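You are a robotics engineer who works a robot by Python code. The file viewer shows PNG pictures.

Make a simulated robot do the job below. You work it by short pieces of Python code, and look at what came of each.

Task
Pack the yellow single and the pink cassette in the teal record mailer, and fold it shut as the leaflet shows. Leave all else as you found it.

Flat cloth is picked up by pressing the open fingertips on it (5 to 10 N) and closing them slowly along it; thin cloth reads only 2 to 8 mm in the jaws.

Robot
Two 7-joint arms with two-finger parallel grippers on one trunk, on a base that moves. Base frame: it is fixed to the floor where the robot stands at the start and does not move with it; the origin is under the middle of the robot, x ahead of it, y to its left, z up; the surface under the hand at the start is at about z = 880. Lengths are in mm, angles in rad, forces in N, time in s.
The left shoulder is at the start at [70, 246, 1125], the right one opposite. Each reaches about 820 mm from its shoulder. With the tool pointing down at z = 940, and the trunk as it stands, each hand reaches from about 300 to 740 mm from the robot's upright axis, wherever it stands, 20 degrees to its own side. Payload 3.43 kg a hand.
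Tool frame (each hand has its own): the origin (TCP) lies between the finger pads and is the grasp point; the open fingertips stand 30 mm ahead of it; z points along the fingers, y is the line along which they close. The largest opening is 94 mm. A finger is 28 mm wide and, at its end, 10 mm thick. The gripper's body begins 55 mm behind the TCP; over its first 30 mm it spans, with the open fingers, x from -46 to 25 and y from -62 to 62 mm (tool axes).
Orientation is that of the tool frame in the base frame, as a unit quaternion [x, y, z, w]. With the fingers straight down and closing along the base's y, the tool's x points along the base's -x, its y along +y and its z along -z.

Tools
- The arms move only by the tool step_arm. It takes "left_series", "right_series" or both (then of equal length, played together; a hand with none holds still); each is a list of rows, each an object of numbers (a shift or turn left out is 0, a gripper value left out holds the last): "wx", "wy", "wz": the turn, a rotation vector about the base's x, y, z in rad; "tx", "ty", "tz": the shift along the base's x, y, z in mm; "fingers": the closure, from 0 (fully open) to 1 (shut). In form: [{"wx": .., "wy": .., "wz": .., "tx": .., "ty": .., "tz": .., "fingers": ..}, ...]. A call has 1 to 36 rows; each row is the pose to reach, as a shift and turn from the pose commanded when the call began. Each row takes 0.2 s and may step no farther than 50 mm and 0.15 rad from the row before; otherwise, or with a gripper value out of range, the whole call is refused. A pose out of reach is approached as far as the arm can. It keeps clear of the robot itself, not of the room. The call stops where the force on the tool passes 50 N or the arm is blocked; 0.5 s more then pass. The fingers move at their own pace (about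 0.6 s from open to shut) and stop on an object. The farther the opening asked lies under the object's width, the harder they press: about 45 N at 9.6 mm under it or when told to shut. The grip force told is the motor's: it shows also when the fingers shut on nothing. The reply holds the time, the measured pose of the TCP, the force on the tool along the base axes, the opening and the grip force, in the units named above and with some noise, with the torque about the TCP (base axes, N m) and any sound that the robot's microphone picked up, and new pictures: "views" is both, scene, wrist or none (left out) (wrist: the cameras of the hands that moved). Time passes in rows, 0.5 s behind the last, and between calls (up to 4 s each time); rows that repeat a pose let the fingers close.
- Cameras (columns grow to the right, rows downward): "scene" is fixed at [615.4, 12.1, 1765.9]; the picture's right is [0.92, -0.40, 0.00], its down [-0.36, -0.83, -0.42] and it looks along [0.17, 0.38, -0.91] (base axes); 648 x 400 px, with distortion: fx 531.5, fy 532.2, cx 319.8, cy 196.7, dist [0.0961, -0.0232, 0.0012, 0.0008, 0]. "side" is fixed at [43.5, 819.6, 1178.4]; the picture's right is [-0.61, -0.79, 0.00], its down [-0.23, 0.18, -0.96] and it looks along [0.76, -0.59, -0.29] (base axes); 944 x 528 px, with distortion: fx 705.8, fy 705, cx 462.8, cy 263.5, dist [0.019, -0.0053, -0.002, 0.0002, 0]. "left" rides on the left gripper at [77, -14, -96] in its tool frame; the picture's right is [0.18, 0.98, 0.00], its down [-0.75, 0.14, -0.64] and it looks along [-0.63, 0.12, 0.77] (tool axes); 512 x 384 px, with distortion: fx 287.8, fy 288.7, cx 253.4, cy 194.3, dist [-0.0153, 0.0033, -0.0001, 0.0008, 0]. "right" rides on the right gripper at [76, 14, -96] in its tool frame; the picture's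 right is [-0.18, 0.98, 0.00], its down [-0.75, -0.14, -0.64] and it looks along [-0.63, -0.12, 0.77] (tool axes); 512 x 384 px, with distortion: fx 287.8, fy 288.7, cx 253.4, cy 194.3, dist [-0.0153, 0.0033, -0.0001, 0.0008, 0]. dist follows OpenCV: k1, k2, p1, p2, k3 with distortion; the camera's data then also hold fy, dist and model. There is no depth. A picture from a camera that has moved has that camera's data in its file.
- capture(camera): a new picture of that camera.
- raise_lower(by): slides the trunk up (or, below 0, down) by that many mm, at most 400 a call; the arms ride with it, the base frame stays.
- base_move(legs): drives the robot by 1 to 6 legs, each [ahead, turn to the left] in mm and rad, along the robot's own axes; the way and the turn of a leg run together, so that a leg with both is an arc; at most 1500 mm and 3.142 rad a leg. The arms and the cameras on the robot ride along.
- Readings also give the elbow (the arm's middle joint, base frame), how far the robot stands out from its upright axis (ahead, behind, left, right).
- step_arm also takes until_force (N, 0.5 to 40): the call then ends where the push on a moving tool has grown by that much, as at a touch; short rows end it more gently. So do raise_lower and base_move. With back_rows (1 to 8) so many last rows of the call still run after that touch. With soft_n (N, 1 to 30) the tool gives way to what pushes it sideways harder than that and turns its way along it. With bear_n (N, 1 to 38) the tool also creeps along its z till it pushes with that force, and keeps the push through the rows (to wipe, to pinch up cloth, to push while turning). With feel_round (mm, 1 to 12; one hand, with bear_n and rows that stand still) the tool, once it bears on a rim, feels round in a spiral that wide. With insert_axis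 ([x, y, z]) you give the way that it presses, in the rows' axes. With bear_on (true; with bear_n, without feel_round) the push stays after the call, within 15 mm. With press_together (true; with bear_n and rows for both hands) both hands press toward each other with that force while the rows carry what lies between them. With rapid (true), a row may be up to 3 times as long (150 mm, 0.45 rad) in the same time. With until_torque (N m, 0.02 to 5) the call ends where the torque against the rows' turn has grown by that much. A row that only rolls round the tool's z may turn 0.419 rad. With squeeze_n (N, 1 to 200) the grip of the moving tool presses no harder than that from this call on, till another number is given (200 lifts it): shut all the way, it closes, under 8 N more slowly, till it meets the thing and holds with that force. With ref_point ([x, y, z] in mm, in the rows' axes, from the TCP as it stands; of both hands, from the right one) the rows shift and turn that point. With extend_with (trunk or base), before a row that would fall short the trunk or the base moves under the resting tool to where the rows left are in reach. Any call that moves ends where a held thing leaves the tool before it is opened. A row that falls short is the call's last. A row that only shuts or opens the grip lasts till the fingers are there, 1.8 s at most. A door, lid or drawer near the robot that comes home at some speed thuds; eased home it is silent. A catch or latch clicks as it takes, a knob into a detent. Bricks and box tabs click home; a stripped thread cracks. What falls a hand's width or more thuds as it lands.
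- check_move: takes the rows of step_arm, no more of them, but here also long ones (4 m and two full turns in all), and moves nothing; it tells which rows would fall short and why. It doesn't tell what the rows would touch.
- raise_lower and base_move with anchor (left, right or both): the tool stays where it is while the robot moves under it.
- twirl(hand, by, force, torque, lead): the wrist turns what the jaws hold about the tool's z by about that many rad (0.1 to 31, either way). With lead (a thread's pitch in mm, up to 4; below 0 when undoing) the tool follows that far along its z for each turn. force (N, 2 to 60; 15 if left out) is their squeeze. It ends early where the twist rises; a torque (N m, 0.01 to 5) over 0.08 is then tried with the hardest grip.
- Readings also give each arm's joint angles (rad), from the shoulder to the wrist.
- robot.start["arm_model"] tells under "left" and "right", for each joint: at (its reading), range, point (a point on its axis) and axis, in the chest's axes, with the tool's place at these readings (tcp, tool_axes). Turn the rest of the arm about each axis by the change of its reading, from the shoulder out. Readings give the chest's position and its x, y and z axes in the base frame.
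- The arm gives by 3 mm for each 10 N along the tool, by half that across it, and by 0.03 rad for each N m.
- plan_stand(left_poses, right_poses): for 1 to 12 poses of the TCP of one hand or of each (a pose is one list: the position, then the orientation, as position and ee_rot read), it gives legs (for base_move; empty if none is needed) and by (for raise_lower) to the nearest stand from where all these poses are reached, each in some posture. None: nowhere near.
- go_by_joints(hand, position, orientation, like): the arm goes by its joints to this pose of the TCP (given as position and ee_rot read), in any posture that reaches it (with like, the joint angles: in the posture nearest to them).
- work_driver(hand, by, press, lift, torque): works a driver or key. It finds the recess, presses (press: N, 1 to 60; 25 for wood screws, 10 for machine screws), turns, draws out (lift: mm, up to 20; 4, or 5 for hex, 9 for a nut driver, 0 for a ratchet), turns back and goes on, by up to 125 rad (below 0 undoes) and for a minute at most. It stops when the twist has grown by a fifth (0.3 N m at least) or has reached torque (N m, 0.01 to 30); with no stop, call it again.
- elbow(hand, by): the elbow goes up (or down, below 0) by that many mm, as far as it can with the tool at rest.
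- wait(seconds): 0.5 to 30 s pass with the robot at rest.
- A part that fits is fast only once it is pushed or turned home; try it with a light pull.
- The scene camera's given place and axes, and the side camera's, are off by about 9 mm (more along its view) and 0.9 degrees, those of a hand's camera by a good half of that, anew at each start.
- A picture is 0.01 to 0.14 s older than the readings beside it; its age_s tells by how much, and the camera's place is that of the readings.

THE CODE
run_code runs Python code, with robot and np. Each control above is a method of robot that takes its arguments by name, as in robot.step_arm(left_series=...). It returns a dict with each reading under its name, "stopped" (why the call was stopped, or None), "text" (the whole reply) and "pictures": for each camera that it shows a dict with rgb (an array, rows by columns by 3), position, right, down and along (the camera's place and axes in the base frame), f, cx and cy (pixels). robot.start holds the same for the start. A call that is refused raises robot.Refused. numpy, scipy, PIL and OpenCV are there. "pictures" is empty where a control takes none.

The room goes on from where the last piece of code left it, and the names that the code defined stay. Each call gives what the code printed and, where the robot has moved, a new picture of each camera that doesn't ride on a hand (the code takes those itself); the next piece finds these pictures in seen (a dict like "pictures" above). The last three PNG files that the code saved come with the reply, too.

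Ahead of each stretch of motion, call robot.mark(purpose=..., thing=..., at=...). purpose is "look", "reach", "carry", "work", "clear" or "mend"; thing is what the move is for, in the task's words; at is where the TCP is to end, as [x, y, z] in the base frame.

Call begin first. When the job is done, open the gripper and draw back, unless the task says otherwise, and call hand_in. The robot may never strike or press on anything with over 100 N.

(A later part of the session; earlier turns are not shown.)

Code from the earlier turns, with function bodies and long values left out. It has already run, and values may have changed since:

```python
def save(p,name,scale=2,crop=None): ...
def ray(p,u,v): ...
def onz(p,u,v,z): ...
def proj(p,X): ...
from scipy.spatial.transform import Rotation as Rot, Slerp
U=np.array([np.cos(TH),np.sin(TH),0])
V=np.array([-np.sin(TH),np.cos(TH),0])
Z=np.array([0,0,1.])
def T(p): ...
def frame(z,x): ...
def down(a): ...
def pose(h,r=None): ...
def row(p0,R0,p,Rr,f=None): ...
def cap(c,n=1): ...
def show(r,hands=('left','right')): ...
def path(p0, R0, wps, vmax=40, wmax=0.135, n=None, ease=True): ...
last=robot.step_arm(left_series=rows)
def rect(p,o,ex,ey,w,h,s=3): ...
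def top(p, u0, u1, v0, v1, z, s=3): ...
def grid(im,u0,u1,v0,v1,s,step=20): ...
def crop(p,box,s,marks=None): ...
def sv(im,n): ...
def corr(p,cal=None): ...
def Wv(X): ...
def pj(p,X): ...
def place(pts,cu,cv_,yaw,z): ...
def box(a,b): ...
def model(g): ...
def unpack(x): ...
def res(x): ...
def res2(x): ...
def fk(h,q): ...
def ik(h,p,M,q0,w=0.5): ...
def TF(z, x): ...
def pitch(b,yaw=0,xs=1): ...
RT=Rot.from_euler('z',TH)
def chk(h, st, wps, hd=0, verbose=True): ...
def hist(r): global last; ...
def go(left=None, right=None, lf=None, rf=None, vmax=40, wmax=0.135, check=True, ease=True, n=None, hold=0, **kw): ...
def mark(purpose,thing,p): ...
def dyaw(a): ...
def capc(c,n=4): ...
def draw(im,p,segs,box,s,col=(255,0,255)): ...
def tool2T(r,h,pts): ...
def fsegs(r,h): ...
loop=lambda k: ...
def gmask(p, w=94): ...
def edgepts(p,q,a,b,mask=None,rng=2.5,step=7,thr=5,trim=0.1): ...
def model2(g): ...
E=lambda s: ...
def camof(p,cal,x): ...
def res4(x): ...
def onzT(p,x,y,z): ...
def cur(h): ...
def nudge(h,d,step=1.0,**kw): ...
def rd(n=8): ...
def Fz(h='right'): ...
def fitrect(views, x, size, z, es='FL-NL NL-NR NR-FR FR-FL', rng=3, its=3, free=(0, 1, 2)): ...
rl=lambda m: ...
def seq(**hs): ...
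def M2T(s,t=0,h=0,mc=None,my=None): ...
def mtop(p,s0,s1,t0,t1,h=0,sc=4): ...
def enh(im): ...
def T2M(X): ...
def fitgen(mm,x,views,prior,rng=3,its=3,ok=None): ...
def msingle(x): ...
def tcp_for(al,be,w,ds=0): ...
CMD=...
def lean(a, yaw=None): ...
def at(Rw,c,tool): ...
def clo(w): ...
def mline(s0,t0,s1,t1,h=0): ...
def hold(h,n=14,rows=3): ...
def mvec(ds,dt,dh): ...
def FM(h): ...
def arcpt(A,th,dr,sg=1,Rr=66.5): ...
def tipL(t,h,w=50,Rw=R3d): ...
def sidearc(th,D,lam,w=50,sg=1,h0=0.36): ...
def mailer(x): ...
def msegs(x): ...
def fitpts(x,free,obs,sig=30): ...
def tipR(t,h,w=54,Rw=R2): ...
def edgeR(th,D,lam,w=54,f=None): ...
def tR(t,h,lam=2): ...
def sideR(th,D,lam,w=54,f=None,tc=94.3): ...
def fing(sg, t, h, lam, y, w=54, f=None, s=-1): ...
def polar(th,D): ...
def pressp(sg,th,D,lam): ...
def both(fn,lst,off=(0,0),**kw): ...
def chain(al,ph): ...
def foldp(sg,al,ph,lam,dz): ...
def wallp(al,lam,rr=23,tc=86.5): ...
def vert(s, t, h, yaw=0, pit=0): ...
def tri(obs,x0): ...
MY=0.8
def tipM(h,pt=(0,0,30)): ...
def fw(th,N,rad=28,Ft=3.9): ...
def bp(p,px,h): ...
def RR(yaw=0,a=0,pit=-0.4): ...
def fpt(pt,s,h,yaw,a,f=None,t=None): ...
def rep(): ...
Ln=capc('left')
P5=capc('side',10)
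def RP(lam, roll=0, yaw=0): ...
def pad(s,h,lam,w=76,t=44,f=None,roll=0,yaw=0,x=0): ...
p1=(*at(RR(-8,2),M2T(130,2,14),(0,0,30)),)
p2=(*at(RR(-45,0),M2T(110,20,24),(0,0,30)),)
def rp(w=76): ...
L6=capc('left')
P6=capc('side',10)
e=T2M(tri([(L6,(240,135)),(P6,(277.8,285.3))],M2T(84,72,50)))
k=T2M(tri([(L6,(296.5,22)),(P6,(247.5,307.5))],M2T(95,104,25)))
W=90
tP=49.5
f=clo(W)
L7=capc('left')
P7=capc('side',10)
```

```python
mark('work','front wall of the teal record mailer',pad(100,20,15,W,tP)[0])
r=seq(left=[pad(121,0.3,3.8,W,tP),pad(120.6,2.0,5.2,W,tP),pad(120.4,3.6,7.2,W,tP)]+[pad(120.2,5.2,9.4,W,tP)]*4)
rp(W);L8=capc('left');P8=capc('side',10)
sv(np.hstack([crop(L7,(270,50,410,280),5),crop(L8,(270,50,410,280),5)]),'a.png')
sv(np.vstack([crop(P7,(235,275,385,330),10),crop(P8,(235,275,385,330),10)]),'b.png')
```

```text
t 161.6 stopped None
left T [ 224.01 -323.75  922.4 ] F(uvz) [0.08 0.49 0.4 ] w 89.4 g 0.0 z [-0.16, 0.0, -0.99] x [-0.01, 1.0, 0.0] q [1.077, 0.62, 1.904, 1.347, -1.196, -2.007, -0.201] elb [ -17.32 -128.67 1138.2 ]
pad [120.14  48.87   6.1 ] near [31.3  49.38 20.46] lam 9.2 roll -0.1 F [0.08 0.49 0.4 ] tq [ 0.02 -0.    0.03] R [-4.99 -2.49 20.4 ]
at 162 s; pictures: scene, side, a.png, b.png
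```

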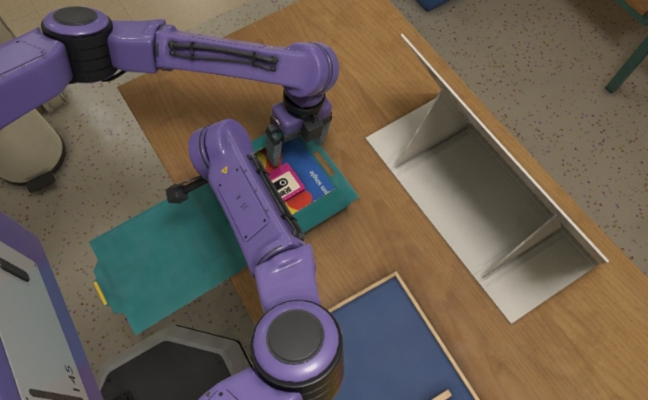

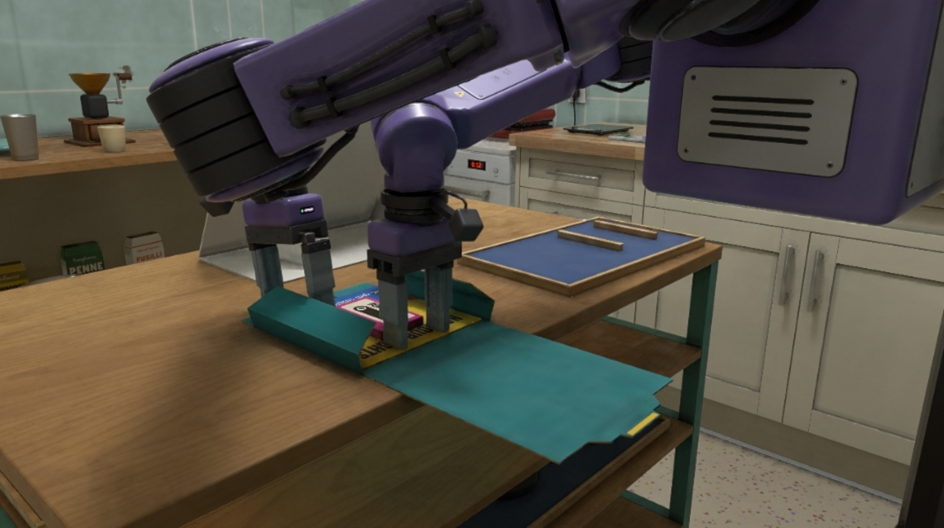

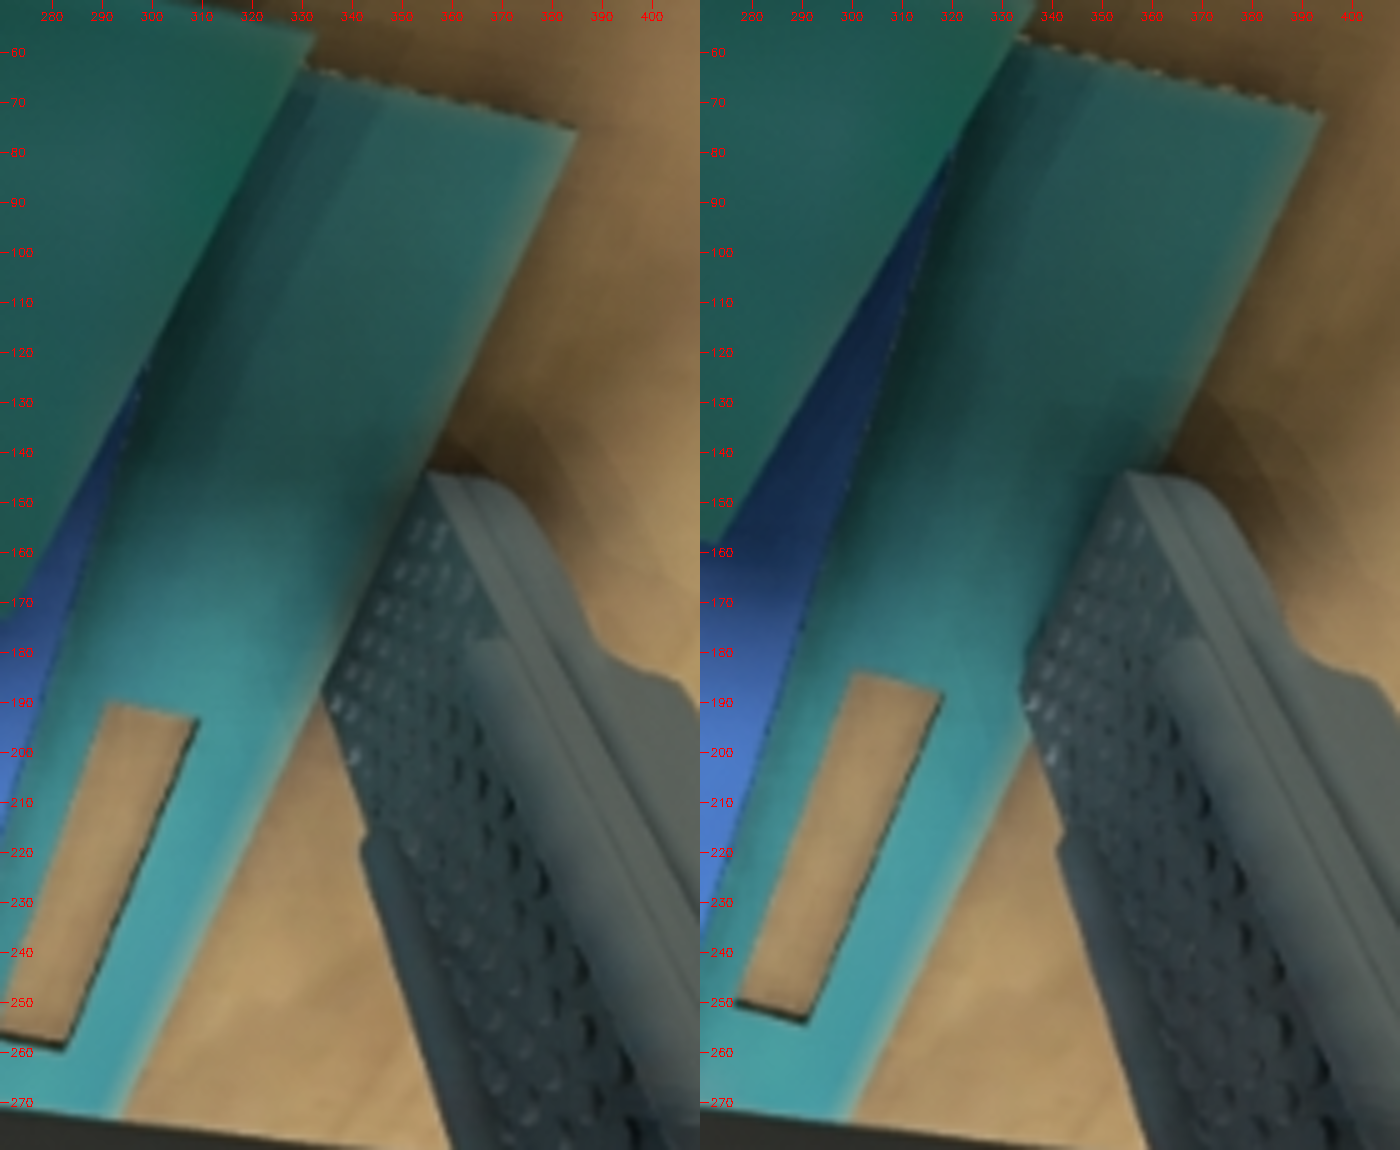

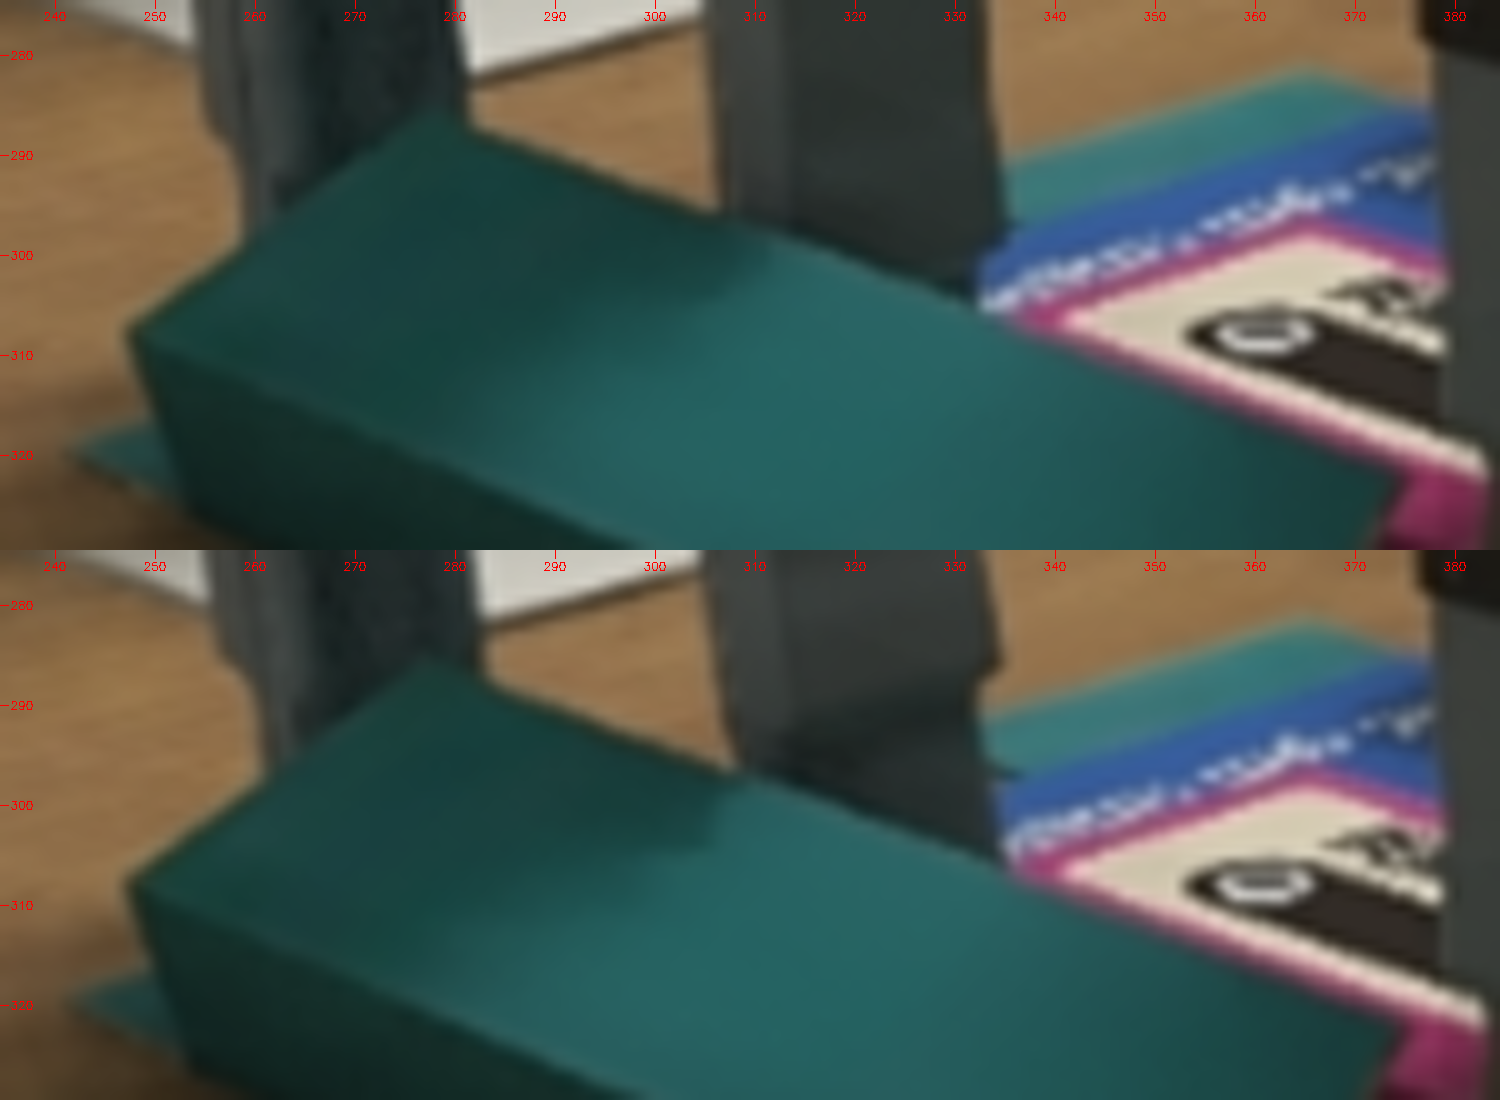

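```python
mark('mend','front wall of the teal record mailer',pad(121,0,3.5,W,tP)[0])
r=seq(left=[pad(125,6,6.5,W,tP),pad(128.5,4,3.8,W,tP),pad(128.5,0.8,3.4,W,tP),pad(127.5,-0.8,3.4,W,tP),pad(124,-1.2,3.4,W,tP)]+[pad(120.5,-1.3,3.4,W,tP-0.5)]*3)
rp(W);L7=capc('left')
if 7<FM('left')[0]<14:
    mark('work','front wall of the teal record mailer',pad(103,22,3.4,W,tP)[0])
    r=seq(left=[pad(117.3,11.5,3.4,W,tP-0.5),pad(108.5,20.5,3.4,W,tP-0.5),pad(103.5,22,3.4,W,tP-0.5)])
rp(W);L8=capc('left');P8=capc('side',10);save(L8,'a.png',2.5)
sv(np.vstack([crop(P7,(235,275,385,330),10),crop(P8,(235,275,385,330),10)]),'b.png')
```

```text
t 163.4 stopped None
left T [ 225.08 -322.71  912.3 ] F(uvz) [7.16 0.5  4.5 ] w 90.0 g 3.0 z [-0.05, 0.0, -1.0] x [-0.01, 1.0, 0.01] q [1.042, 0.672, 1.899, 1.449, -1.346, -1.869, -0.218] elb [ -28.5  -112.85 1134.6 ]
pad [125.16  50.16   0.75] near [35.25 50.22  4.92] lam 2.7 roll -0.3 F [7.17 0.4  4.5 ] tq [-0.04 -0.35  0.05] R [-6.24 -1.47 21.9 ]
t 164.5 stopped None
left T [ 203.8  -323.53  934.2 ] F(uvz) [-0.37 -0.45 -0.3 ] w 89.3 g 0.1 z [-0.06, 0.01, -1.0] x [-0.01, 1.0, 0.01] q [1.045, 0.73, 1.913, 1.567, -1.283, -1.939, -0.131] elb [ -34.56 -105.02 1140.3 ]
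pad [103.46  49.6   22.1 ] near [13.62 49.9  27.4 ] lam 3.4 roll -0.4 F [-0.38 -0.44 -0.3 ] tq [ 0.01 -0.01 -0.01] R [-5.27 -1.74 22.4 ]
at 165 s; pictures: scene, side, a.png, b.png
```

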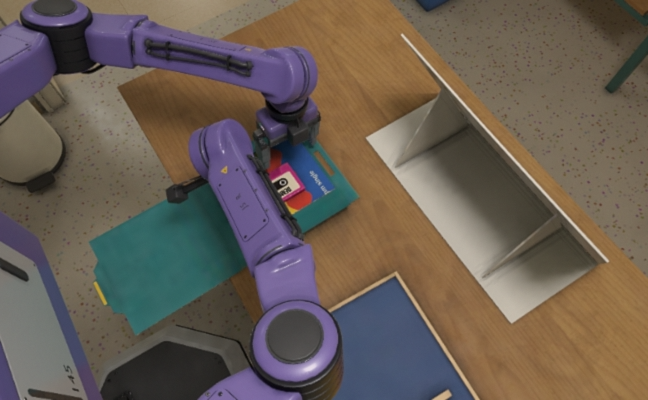

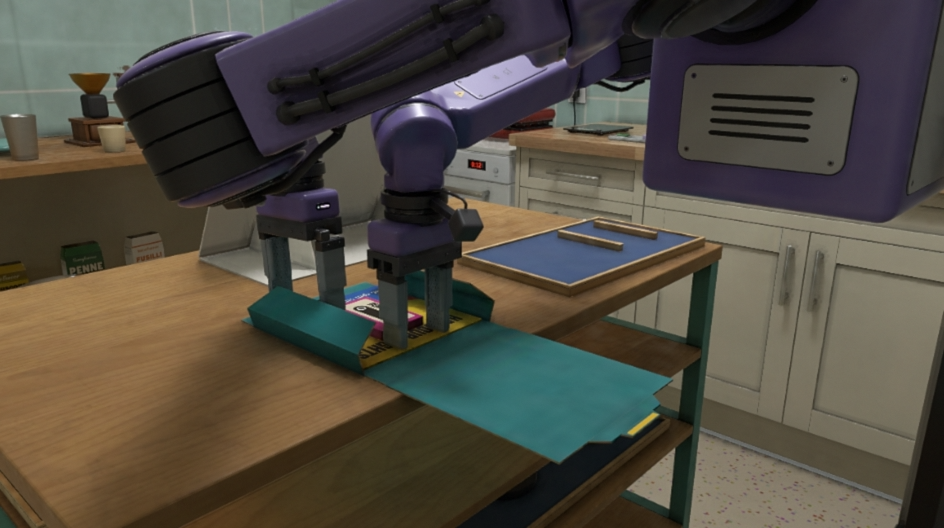

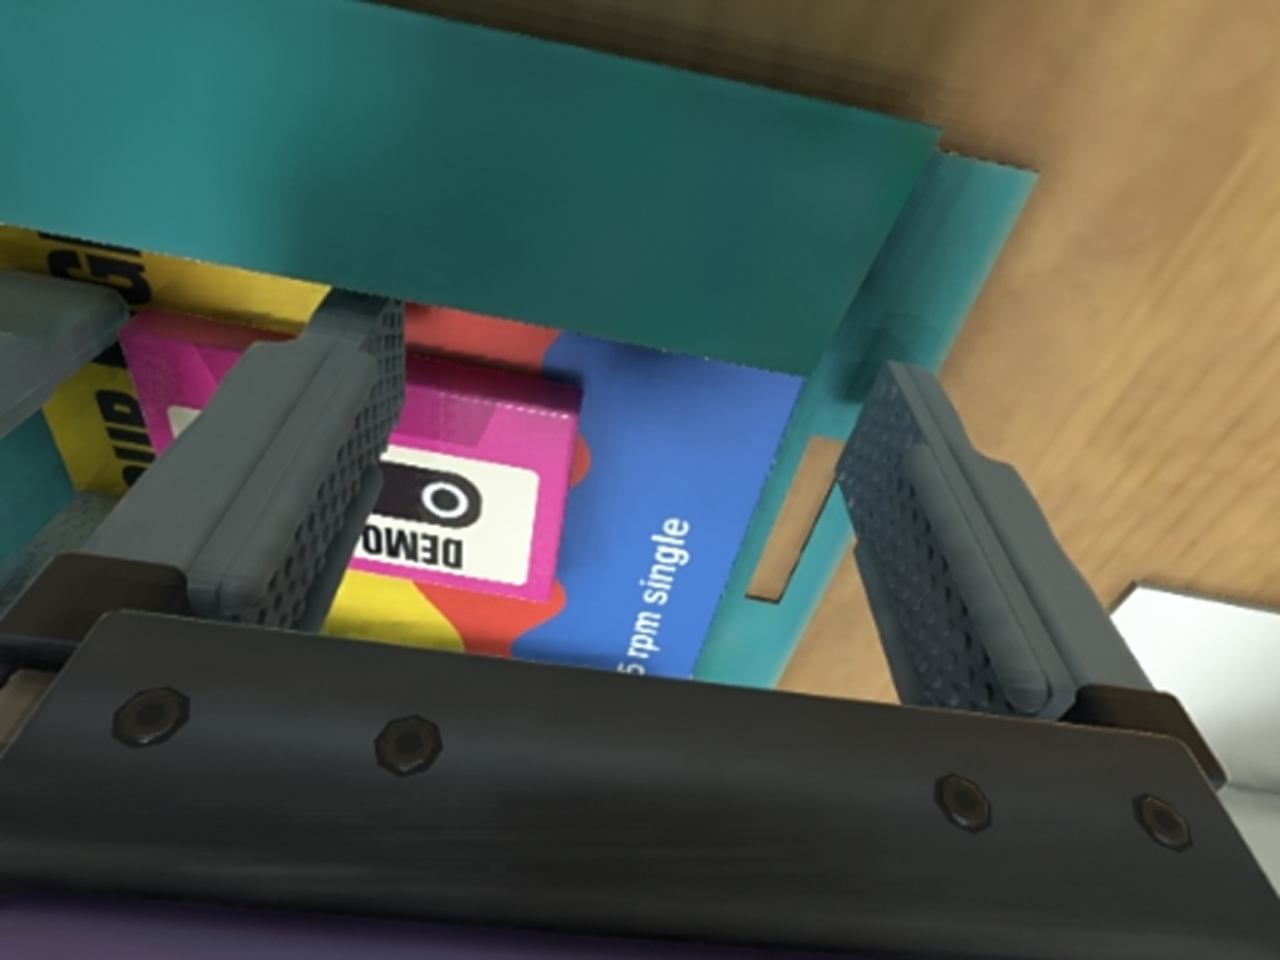

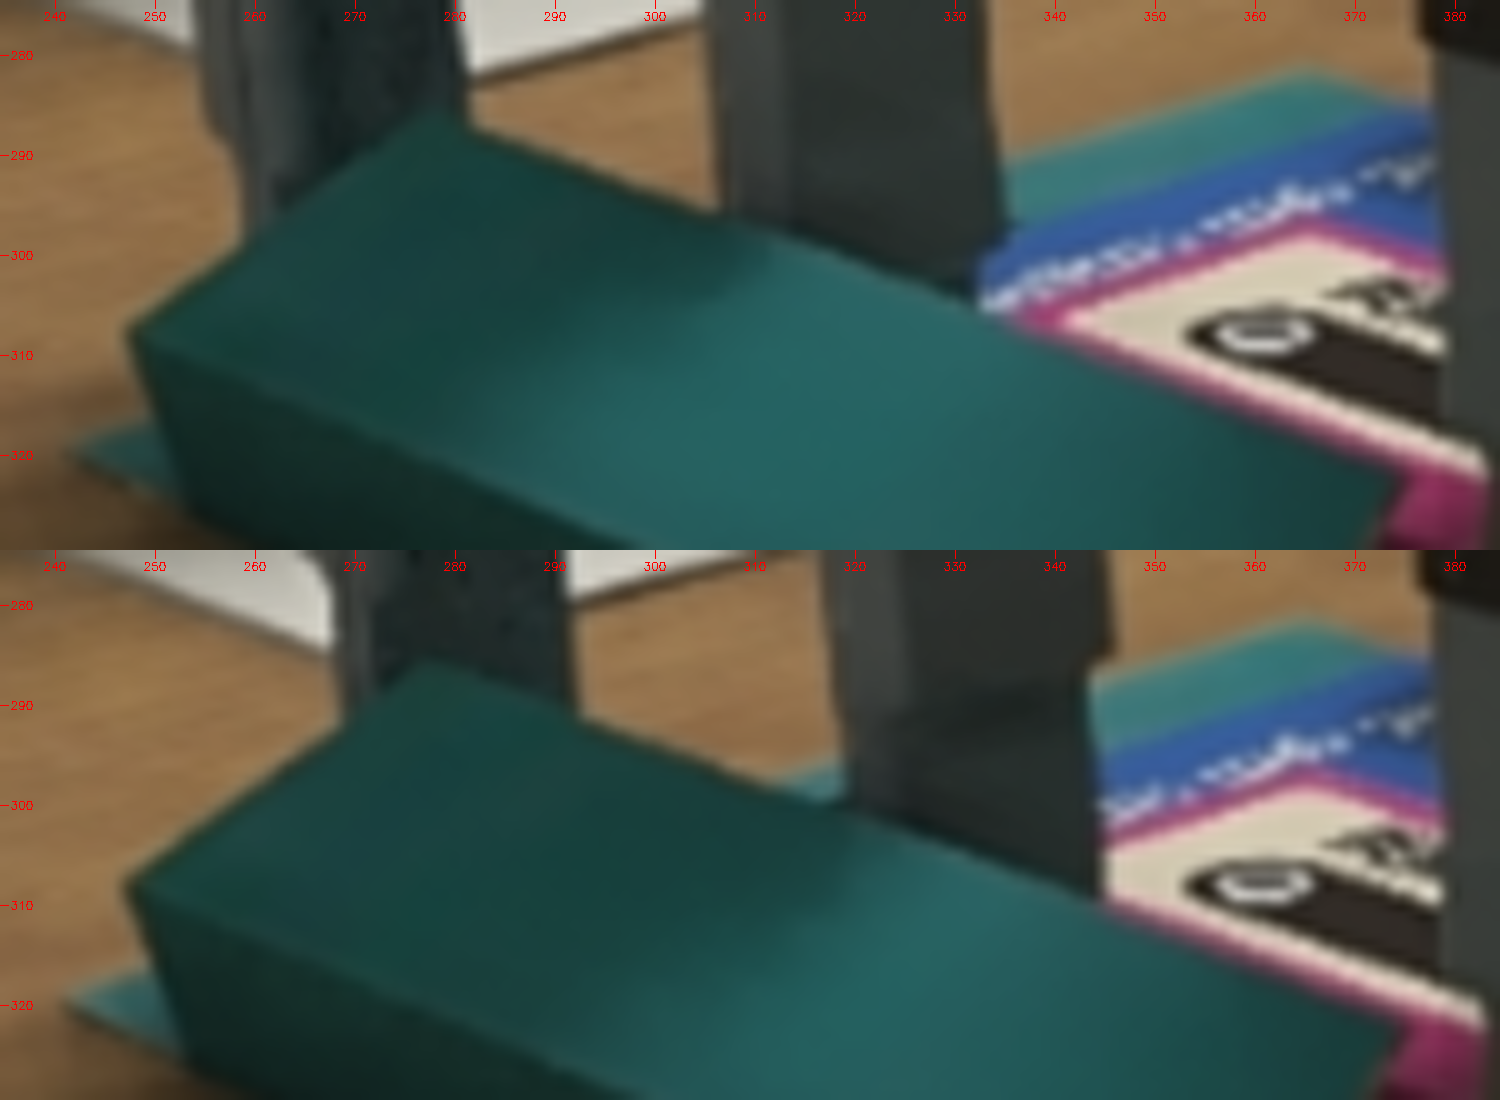

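```python
Rn=capc('right');Pn=capc('side',8);Sn=capc('scene',8)
segs=[((-5,-100,878),(-5,-700,878))]
sv(draw(crop(Pn,(280,300,620,470),4),Pn,segs,np.array((280,300)),4),'a.png')
sv(draw(crop(Sn,(150,130,300,340),5),Sn,segs,np.array((150,130)),5),'b.png')
def cm(h,wps):
    p0,R0=CMD.get(h) or pose(h)
    return robot.check_move(**{h+'_series':[row(p0,R0,Wv(w[0]),RT*w[1]) for w in wps]})['text']
for lam in(30,38,45):
    print(lam,cm('left',[pad(80,26,lam/2,W,tP),pad(60,10,lam,W,tP),pad(38,8,lam,W,tP),pad(38,18,lam,W,tP)]))
print(robot.start['arm_model']['left'])
print('column',[onzT(Pn,905,480,z).round(0) for z in(600,700,800)],[onzT(Pn,942,290,z).round(0) for z in(900,950,1000)])
```

```text
30 every row is in reach
38 every row is in reach
45 every row is in reach
{'at': [2.96008, -0.12078, -0.84422, 1.99247, 0.61313, -1.33099, -0.55938], 'range': [[-1.15192, 2.96706], [-0.40143, 2.56563], [-2.56563, 2.56563], [0.03491, 2.51327], [-2.86234, 2.86234], [-2.86234, 2.86234], [-3.00197, 3.00197]], 'point': [[69.8, 176.9, 0.1], [69.8, 246.1, 0.1], [85.4, 235.6, 84.9], [141.6, 233.2, 281.9], [212.1, 316.7, 262.1], [334.4, 481.9, 164.8], [334.4, 481.9, 109.8]], 'axis': [[0.0, -1.0, -0.0001], [-0.9836, 0.0, 0.1804], [-0.1791, 0.1206, -0.9764], [-0.7207, 0.6595, 0.2137], [-0.5378, -0.7264, 0.428], [0.4594, -0.734, 0.5003], [-0.0004, -0.0001, 1.0]], 'slides': [False, False, False, False, False, False, False], 'tcp': [334.5, 481.9, -25.2], 'tool_axes': [[-1.0, 0.0, -0.0004], [0.0, 1.0, 0.0001], [0.0004, 0.0001, -1.0]]}
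column [array([-319., -951.,  600.]), array([-341., -767.,  700.]), array([-363., -584.,  800.])] [array([-322., -894.,  900.]), array([-344., -716.,  950.]), array([-367., -537., 1000.])]
at 165 s; pictures: scene, side, a.png, b.png
```

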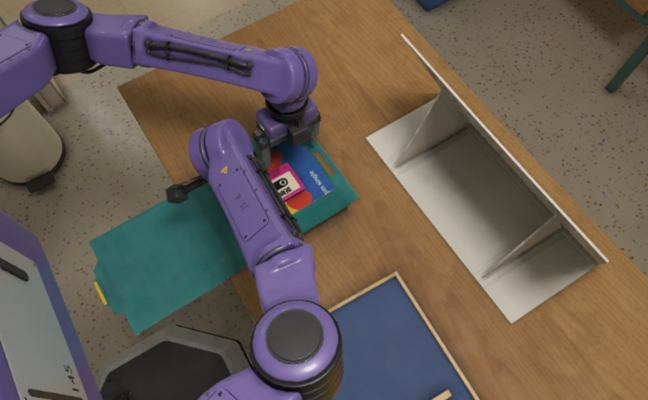

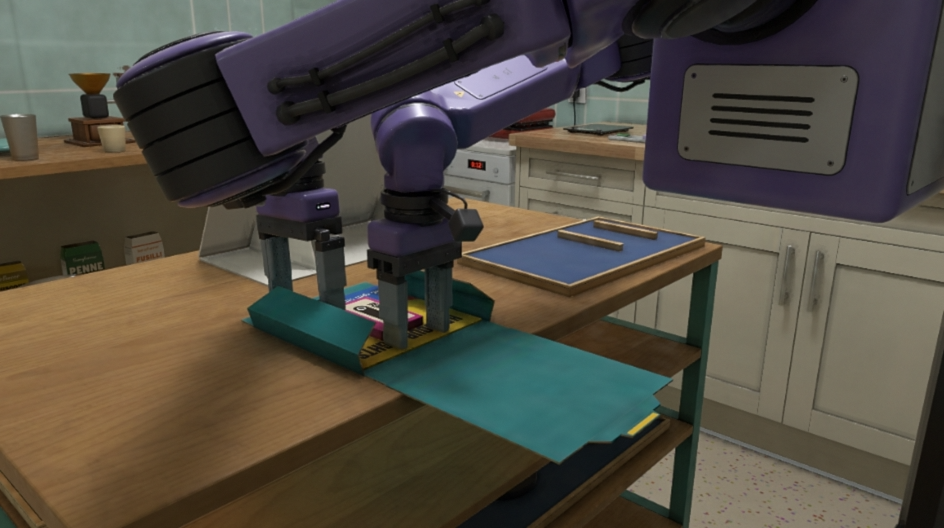

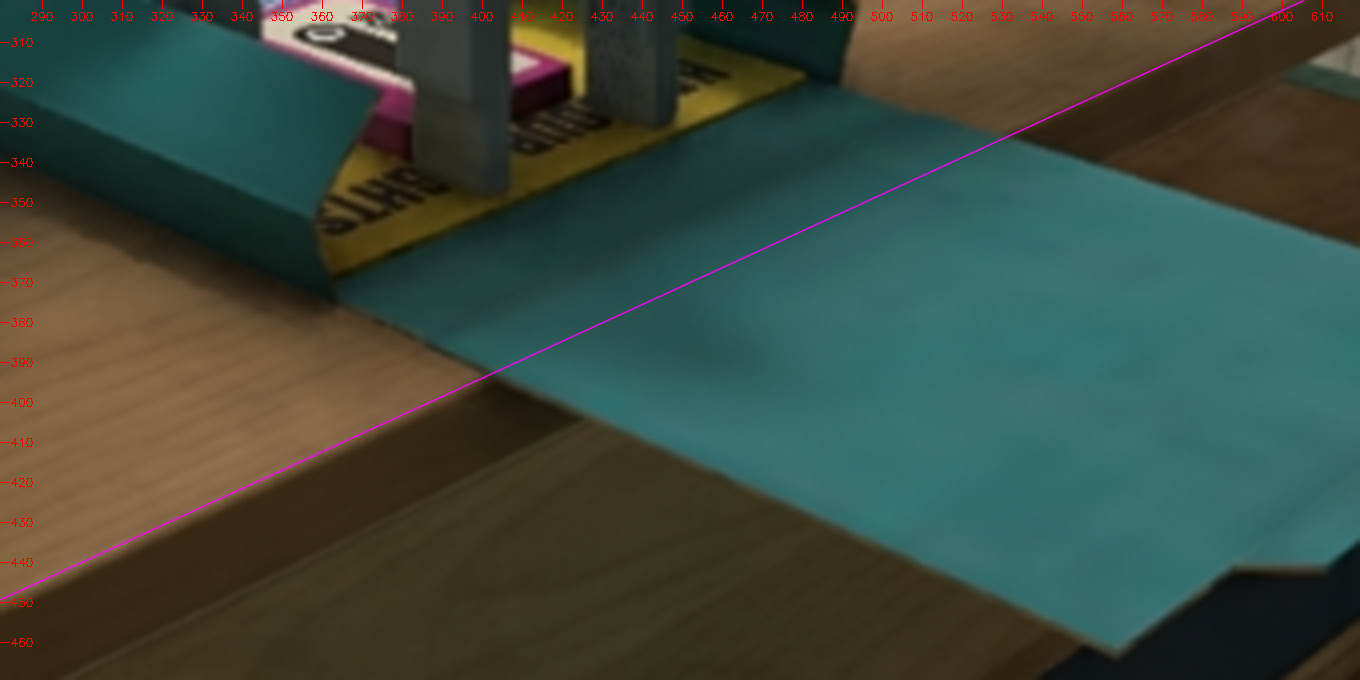

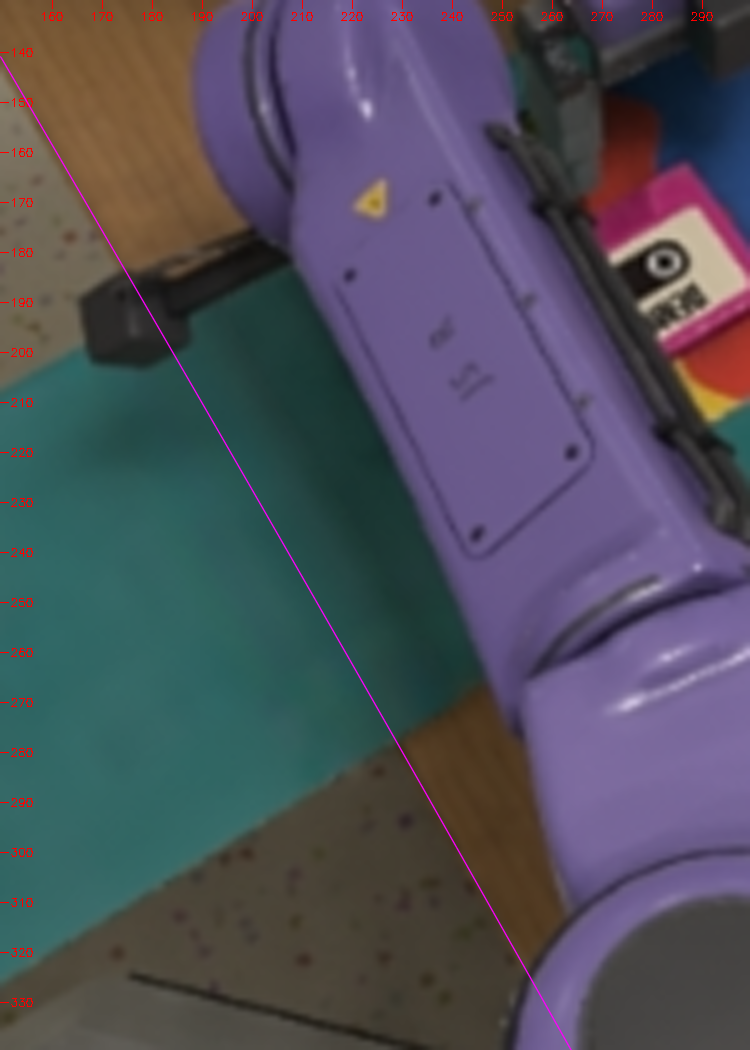

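```python
p,R_=pose('right');print(T(p),FM('right'))
CMD['right']=(p+2.3*U+0.7*V-6.8*Z,R_)
pR,RRt=cur('right');u0=T(p)[0]
D=u0+2+2.3+5.5   # to u=-2, with the arm's give
fr=[0.05,0.17,0.33,0.5,0.67,0.83,0.95,1.0,1-5.5/D]
rw=[(pR+np.array([-D*k,0,0]),RRt,None) for k in fr]
lw=[pad(103.5+(60-103.5)*k,22+2*k,3.4+(45-3.4)*k,W,tP) for k in[0.05,0.16,0.3,0.44,0.58,0.72,0.85,0.95,1.0]]
mark('work','teal record mailer',rw[-1][0])
r=seq(left=lw,right=rw);print(tipM('right'),FM('right'));rp(W)
Ln=capc('left');Rn=capc('right');sv(np.hstack([Ln['rgb'],Rn['rgb']]),'c.png')
```

```text
[  73.17 -375.64  914.7 ] [-5.27 -1.74 22.4 ]
t 167.5 stopped None
left T [ 192.29 -324.66  956.  ] F(uvz) [0.02 0.1  0.1 ] w 89.3 g 0.0 z [-0.71, -0.01, -0.71] x [-0.01, 1.0, -0.0] q [1.339, 0.354, 1.468, 0.785, -0.138, -2.637, 0.026] elb [  29.81 -207.81 1185.3 ]
right T [   1.1  -376.91  914.5 ] F(uvz) [ 2.65 -0.52 24.3 ] w 54.0 g 0.5 z [0.0, 0.0, -1.0] x [-1.0, -0.02, -0.0] q [1.415, -0.152, 1.269, 1.548, 0.967, 1.538, -1.885] elb [  20.82 -699.54 1198.6 ]
[-143.05   -0.98    5.  ] [ 2.64 -0.55 24.3 ]
pad [59.26 48.41 23.44] near [-4.23 48.89 87.23] lam 45.1 roll 0.4 F [0.02 0.1  0.1 ] tq [0.03 0.01 0.01] R [ 2.64 -0.55 24.3 ]
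at 168 s; pictures: scene, side, c.png
```

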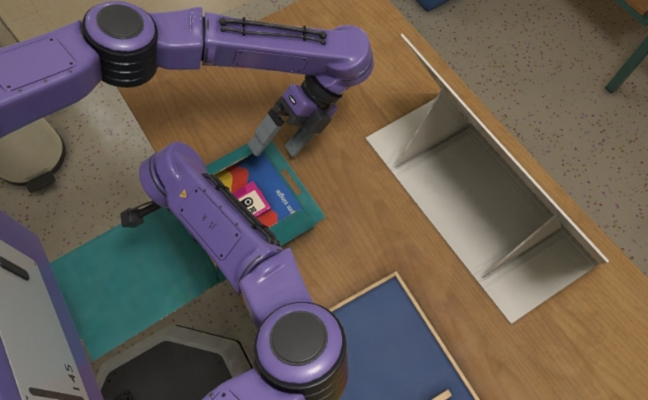

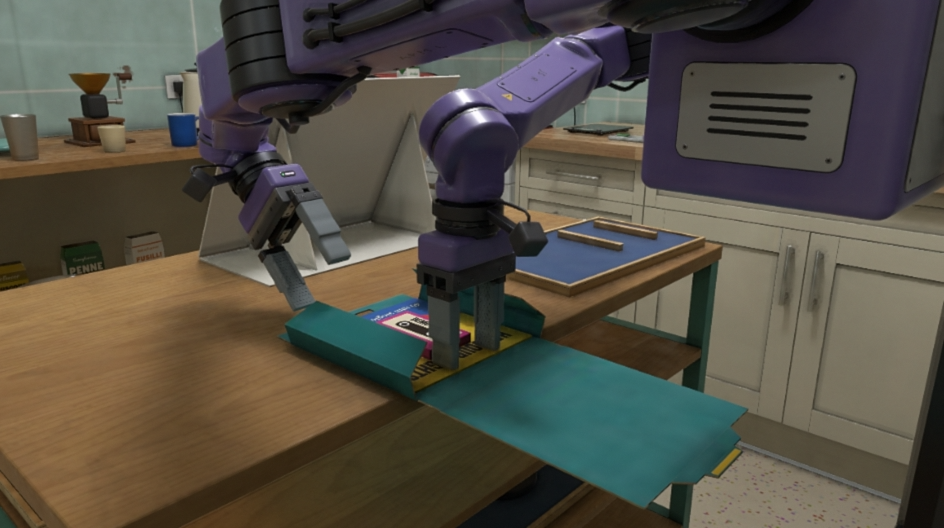

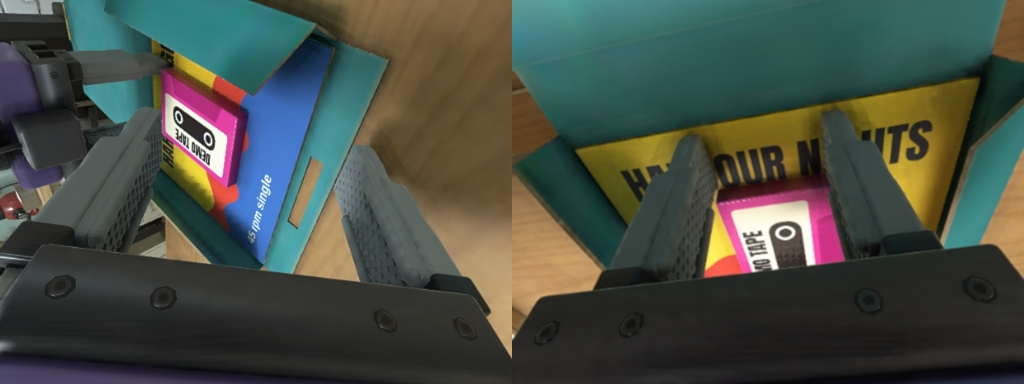

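```python
sv(crop(Ln,(240,20,420,280),5),'a.png');Lpre=Ln
pR,RRt=cur('right');piv=np.array([-5,-376,880.])
def rock(a,du=0):
    Q=Rot.from_euler('y',-a,degrees=True);return (piv+Q.apply(pR-piv)+[du,0,0],Q*RRt,None)
mark('work','teal record mailer',rock(5)[0])
r=seq(right=[rock(a) for a in(0.8,2.2,3.6,4.7,5.2)],left=[pad(60,h,45,W,tP) for h in(22,18,14,11,10)])
print(tipM('right'),FM('right'),last['right_torque']);rp(W)
Ln=capc('left');sv(crop(Ln,(240,20,420,280),5),'b.png')
```

```text
t 168.9 stopped None
right T [  -2.32 -376.78  915.  ] F(uvz) [ 3.47 -0.44 25.6 ] w 54.0 g 0.4 z [0.09, 0.0, -1.0] x [-1.0, -0.01, -0.09] q [1.443, -0.169, 1.243, 1.6, 0.888, 1.536, -1.792] elb [  19.82 -694.33 1206.6 ]
left T [ 193.21 -323.28  942.3 ] F(uvz) [ 0.69 -0.11  0.1 ] w 89.3 g 0.1 z [-0.71, -0.01, -0.71] x [-0.01, 1.0, 0.0] q [1.372, 0.316, 1.314, 0.731, -0.131, -2.508, -0.127] elb [  32.47 -211.47 1186.6 ]
[-143.83   -0.85    5.62] [ 3.47 -0.49 25.6 ] [-0.19, 0.02, 0.0]
pad [60.25 49.87  9.75] near [-3.3  50.18 73.48] lam 45.1 roll 0.3 F [ 0.69 -0.12  0.1 ] tq [ 0.01  0.04 -0.01] R [ 3.47 -0.49 25.6 ]
at 169 s; pictures: scene, side, a.png, b.png
```

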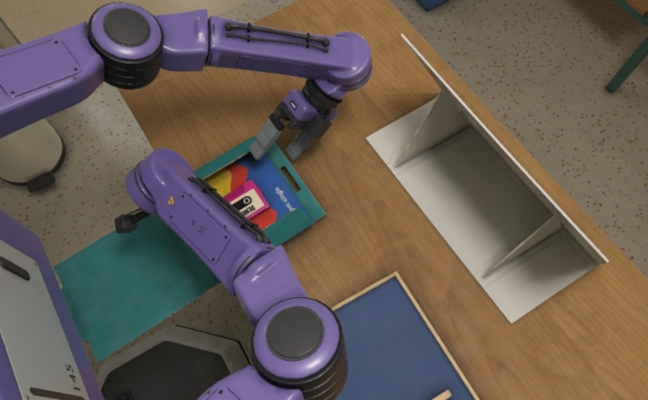

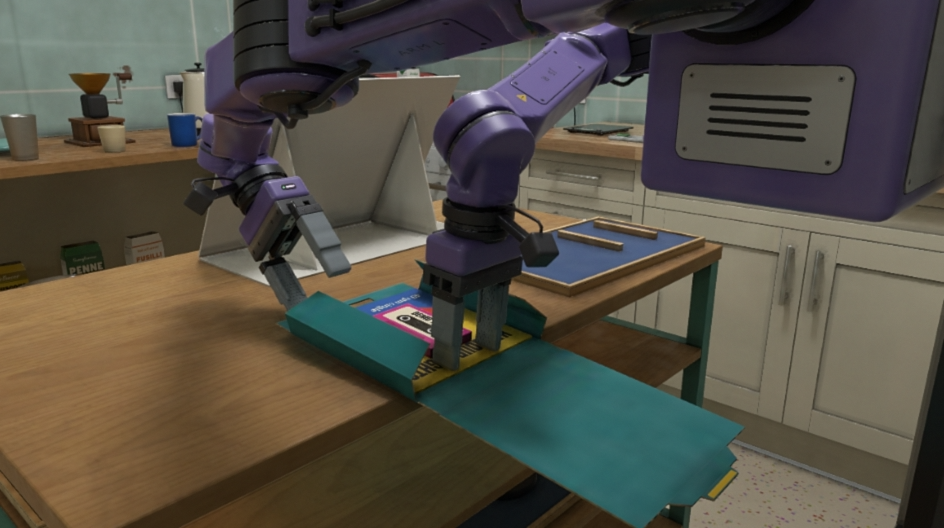

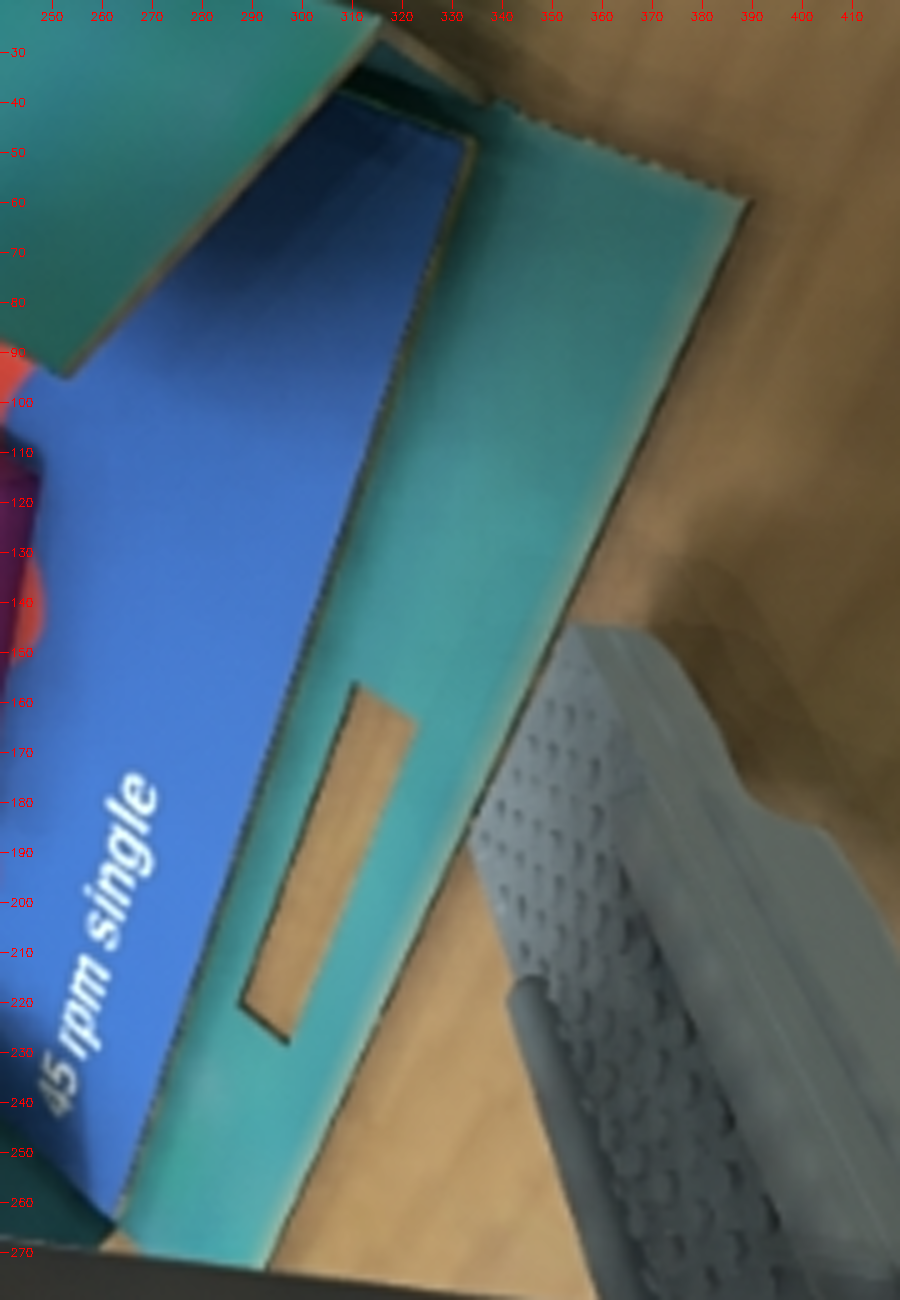

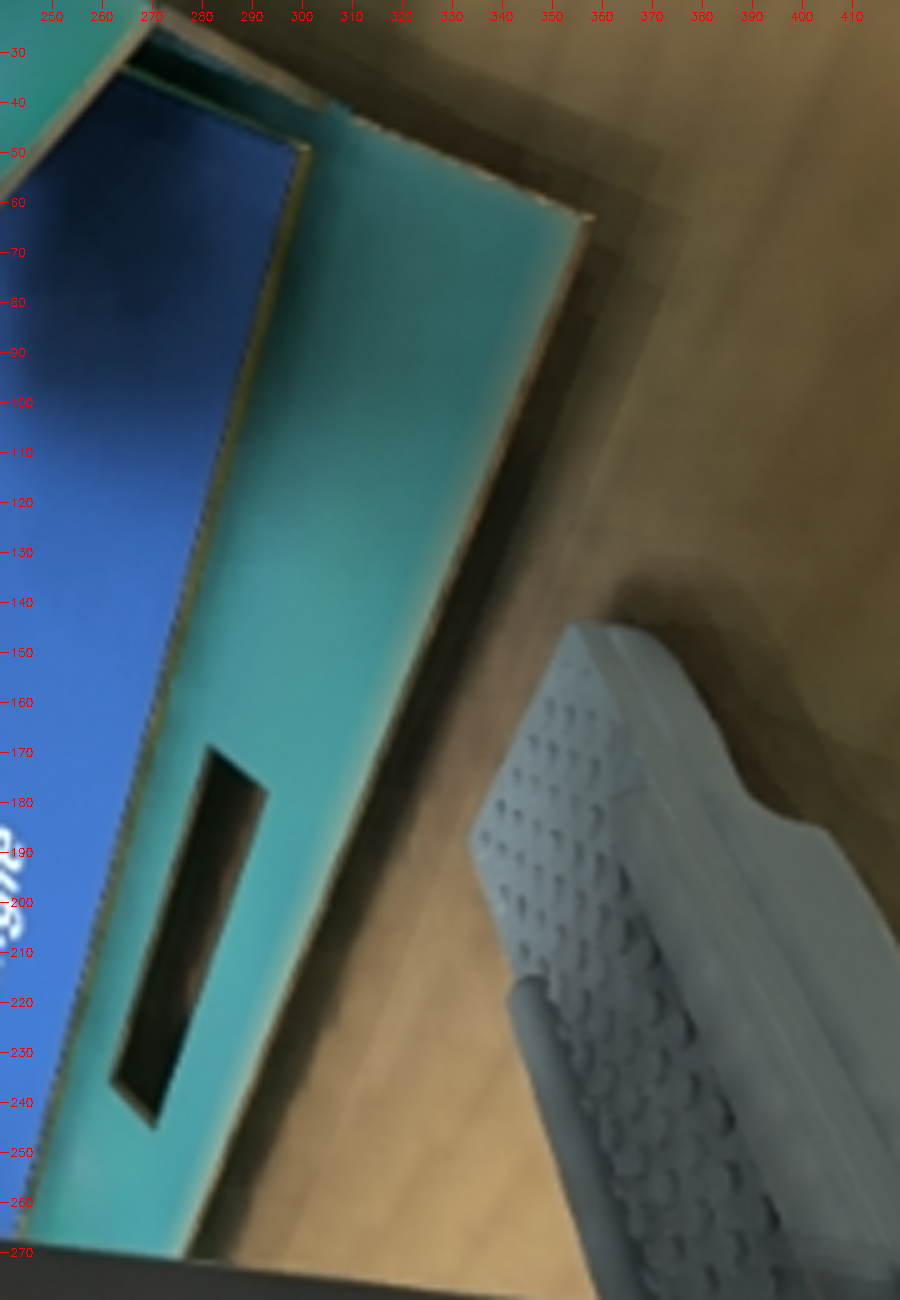

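```python
Pn=capc('side',8);sv(crop(Pn,(260,270,380,350),10),'a.png')
print(T2M(tri([(Ln,(357,63)),(Pn,(277,323.5))],M2T(52,95,17))))
print(T2M(tri([(Lpre,(389,59.5)),(Ln,(357,63))],M2T(52,95,17))),bp(Lpre,(389,59.5),2))
for h in(14,17,20):print(bp(Ln,(357,63),h),bp(Ln,(276,269),h))
```

```text
[ 193.5 -276.8  894.5] [-0.1  0.1 -0.4  0.2]
[50.64 96.39 15.02]
[ 212.  -267.   935.9] [-0.1  2.9  0.1 -2.6]
[ 69.29 105.91  56.43] [49.39 97.31  2.  ]
[50.21 96.22 14.  ] [ 49.88 -47.11  14.  ]
[51.57 96.86 17.  ] [ 51.25 -42.93  17.  ]
[52.94 97.51 20.  ] [ 52.63 -38.76  20.  ]
at 169 s; pictures: a.png
```

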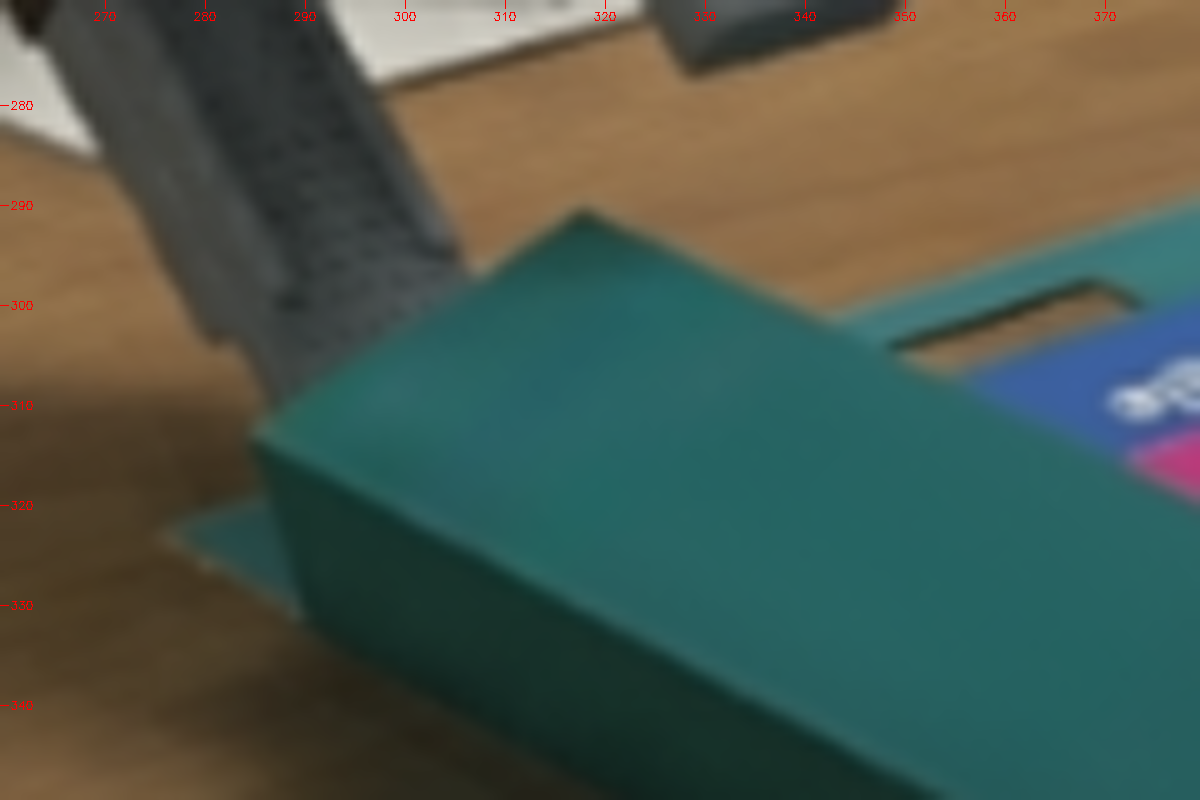

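```python
mark('work','front wall of the teal record mailer',pad(29.5,16.5,19,W,tP)[0])
R7=[(54,9,45,5.2),(47,9,45,5.2),(43.5,9,45,5.0),(41.8,9,45,3.9),(39.8,9,45,2.4),(37.8,9.2,45,0.9),(35.2,10.8,43,0),(34.2,11.9,38,0),(33.2,13,32,0),(31.4,14.8,25,0),(29.5,16.5,19,0)]
r=seq(left=[pad(s,h,l,W,tP) for s,h,l,a in R7],right=[rock(a) for s,h,l,a in R7])
print(tipM('right'),FM('right'),last['right_torque']);rp(W)
Ln=capc('left');save(Ln,'a.png',2.5);Pn=capc('side',8);sv(crop(Pn,(260,260,460,400),6),'b.png')
```

```text
t 171.6 stopped None
left T [ 142.1  -323.28  937.8 ] F(uvz) [ 3.57  1.47 -0.9 ] w 90.0 g 2.6 z [-0.32, 0.0, -0.95] x [-0.01, 1.0, 0.01] q [1.374, 0.789, 1.454, 1.628, -0.883, -1.868, -0.105] elb [ -23.13  -92.74 1203.8 ]
right T [  -2.02 -376.82  914.6 ] F(uvz) [-1.51 -0.57 23.6 ] w 54.0 g 0.4 z [0.0, 0.0, -1.0] x [-1.0, -0.02, -0.0] q [1.421, -0.154, 1.267, 1.56, 0.97, 1.536, -1.885] elb [  23.68 -698.78 1200.  ]
[-146.24   -0.85    5.1 ] [-1.51 -0.55 23.6 ] [-0.14, -0.15, 0.28]
pad [31.64 50.96 15.48] near [-53.62  50.82  44.28] lam 18.7 roll -0.3 F [ 3.59  1.42 -0.9 ] tq [ 0.08 -0.05  0.08] R [-1.51 -0.55 23.6 ]
at 172 s; pictures: scene, side, a.png, b.png
```

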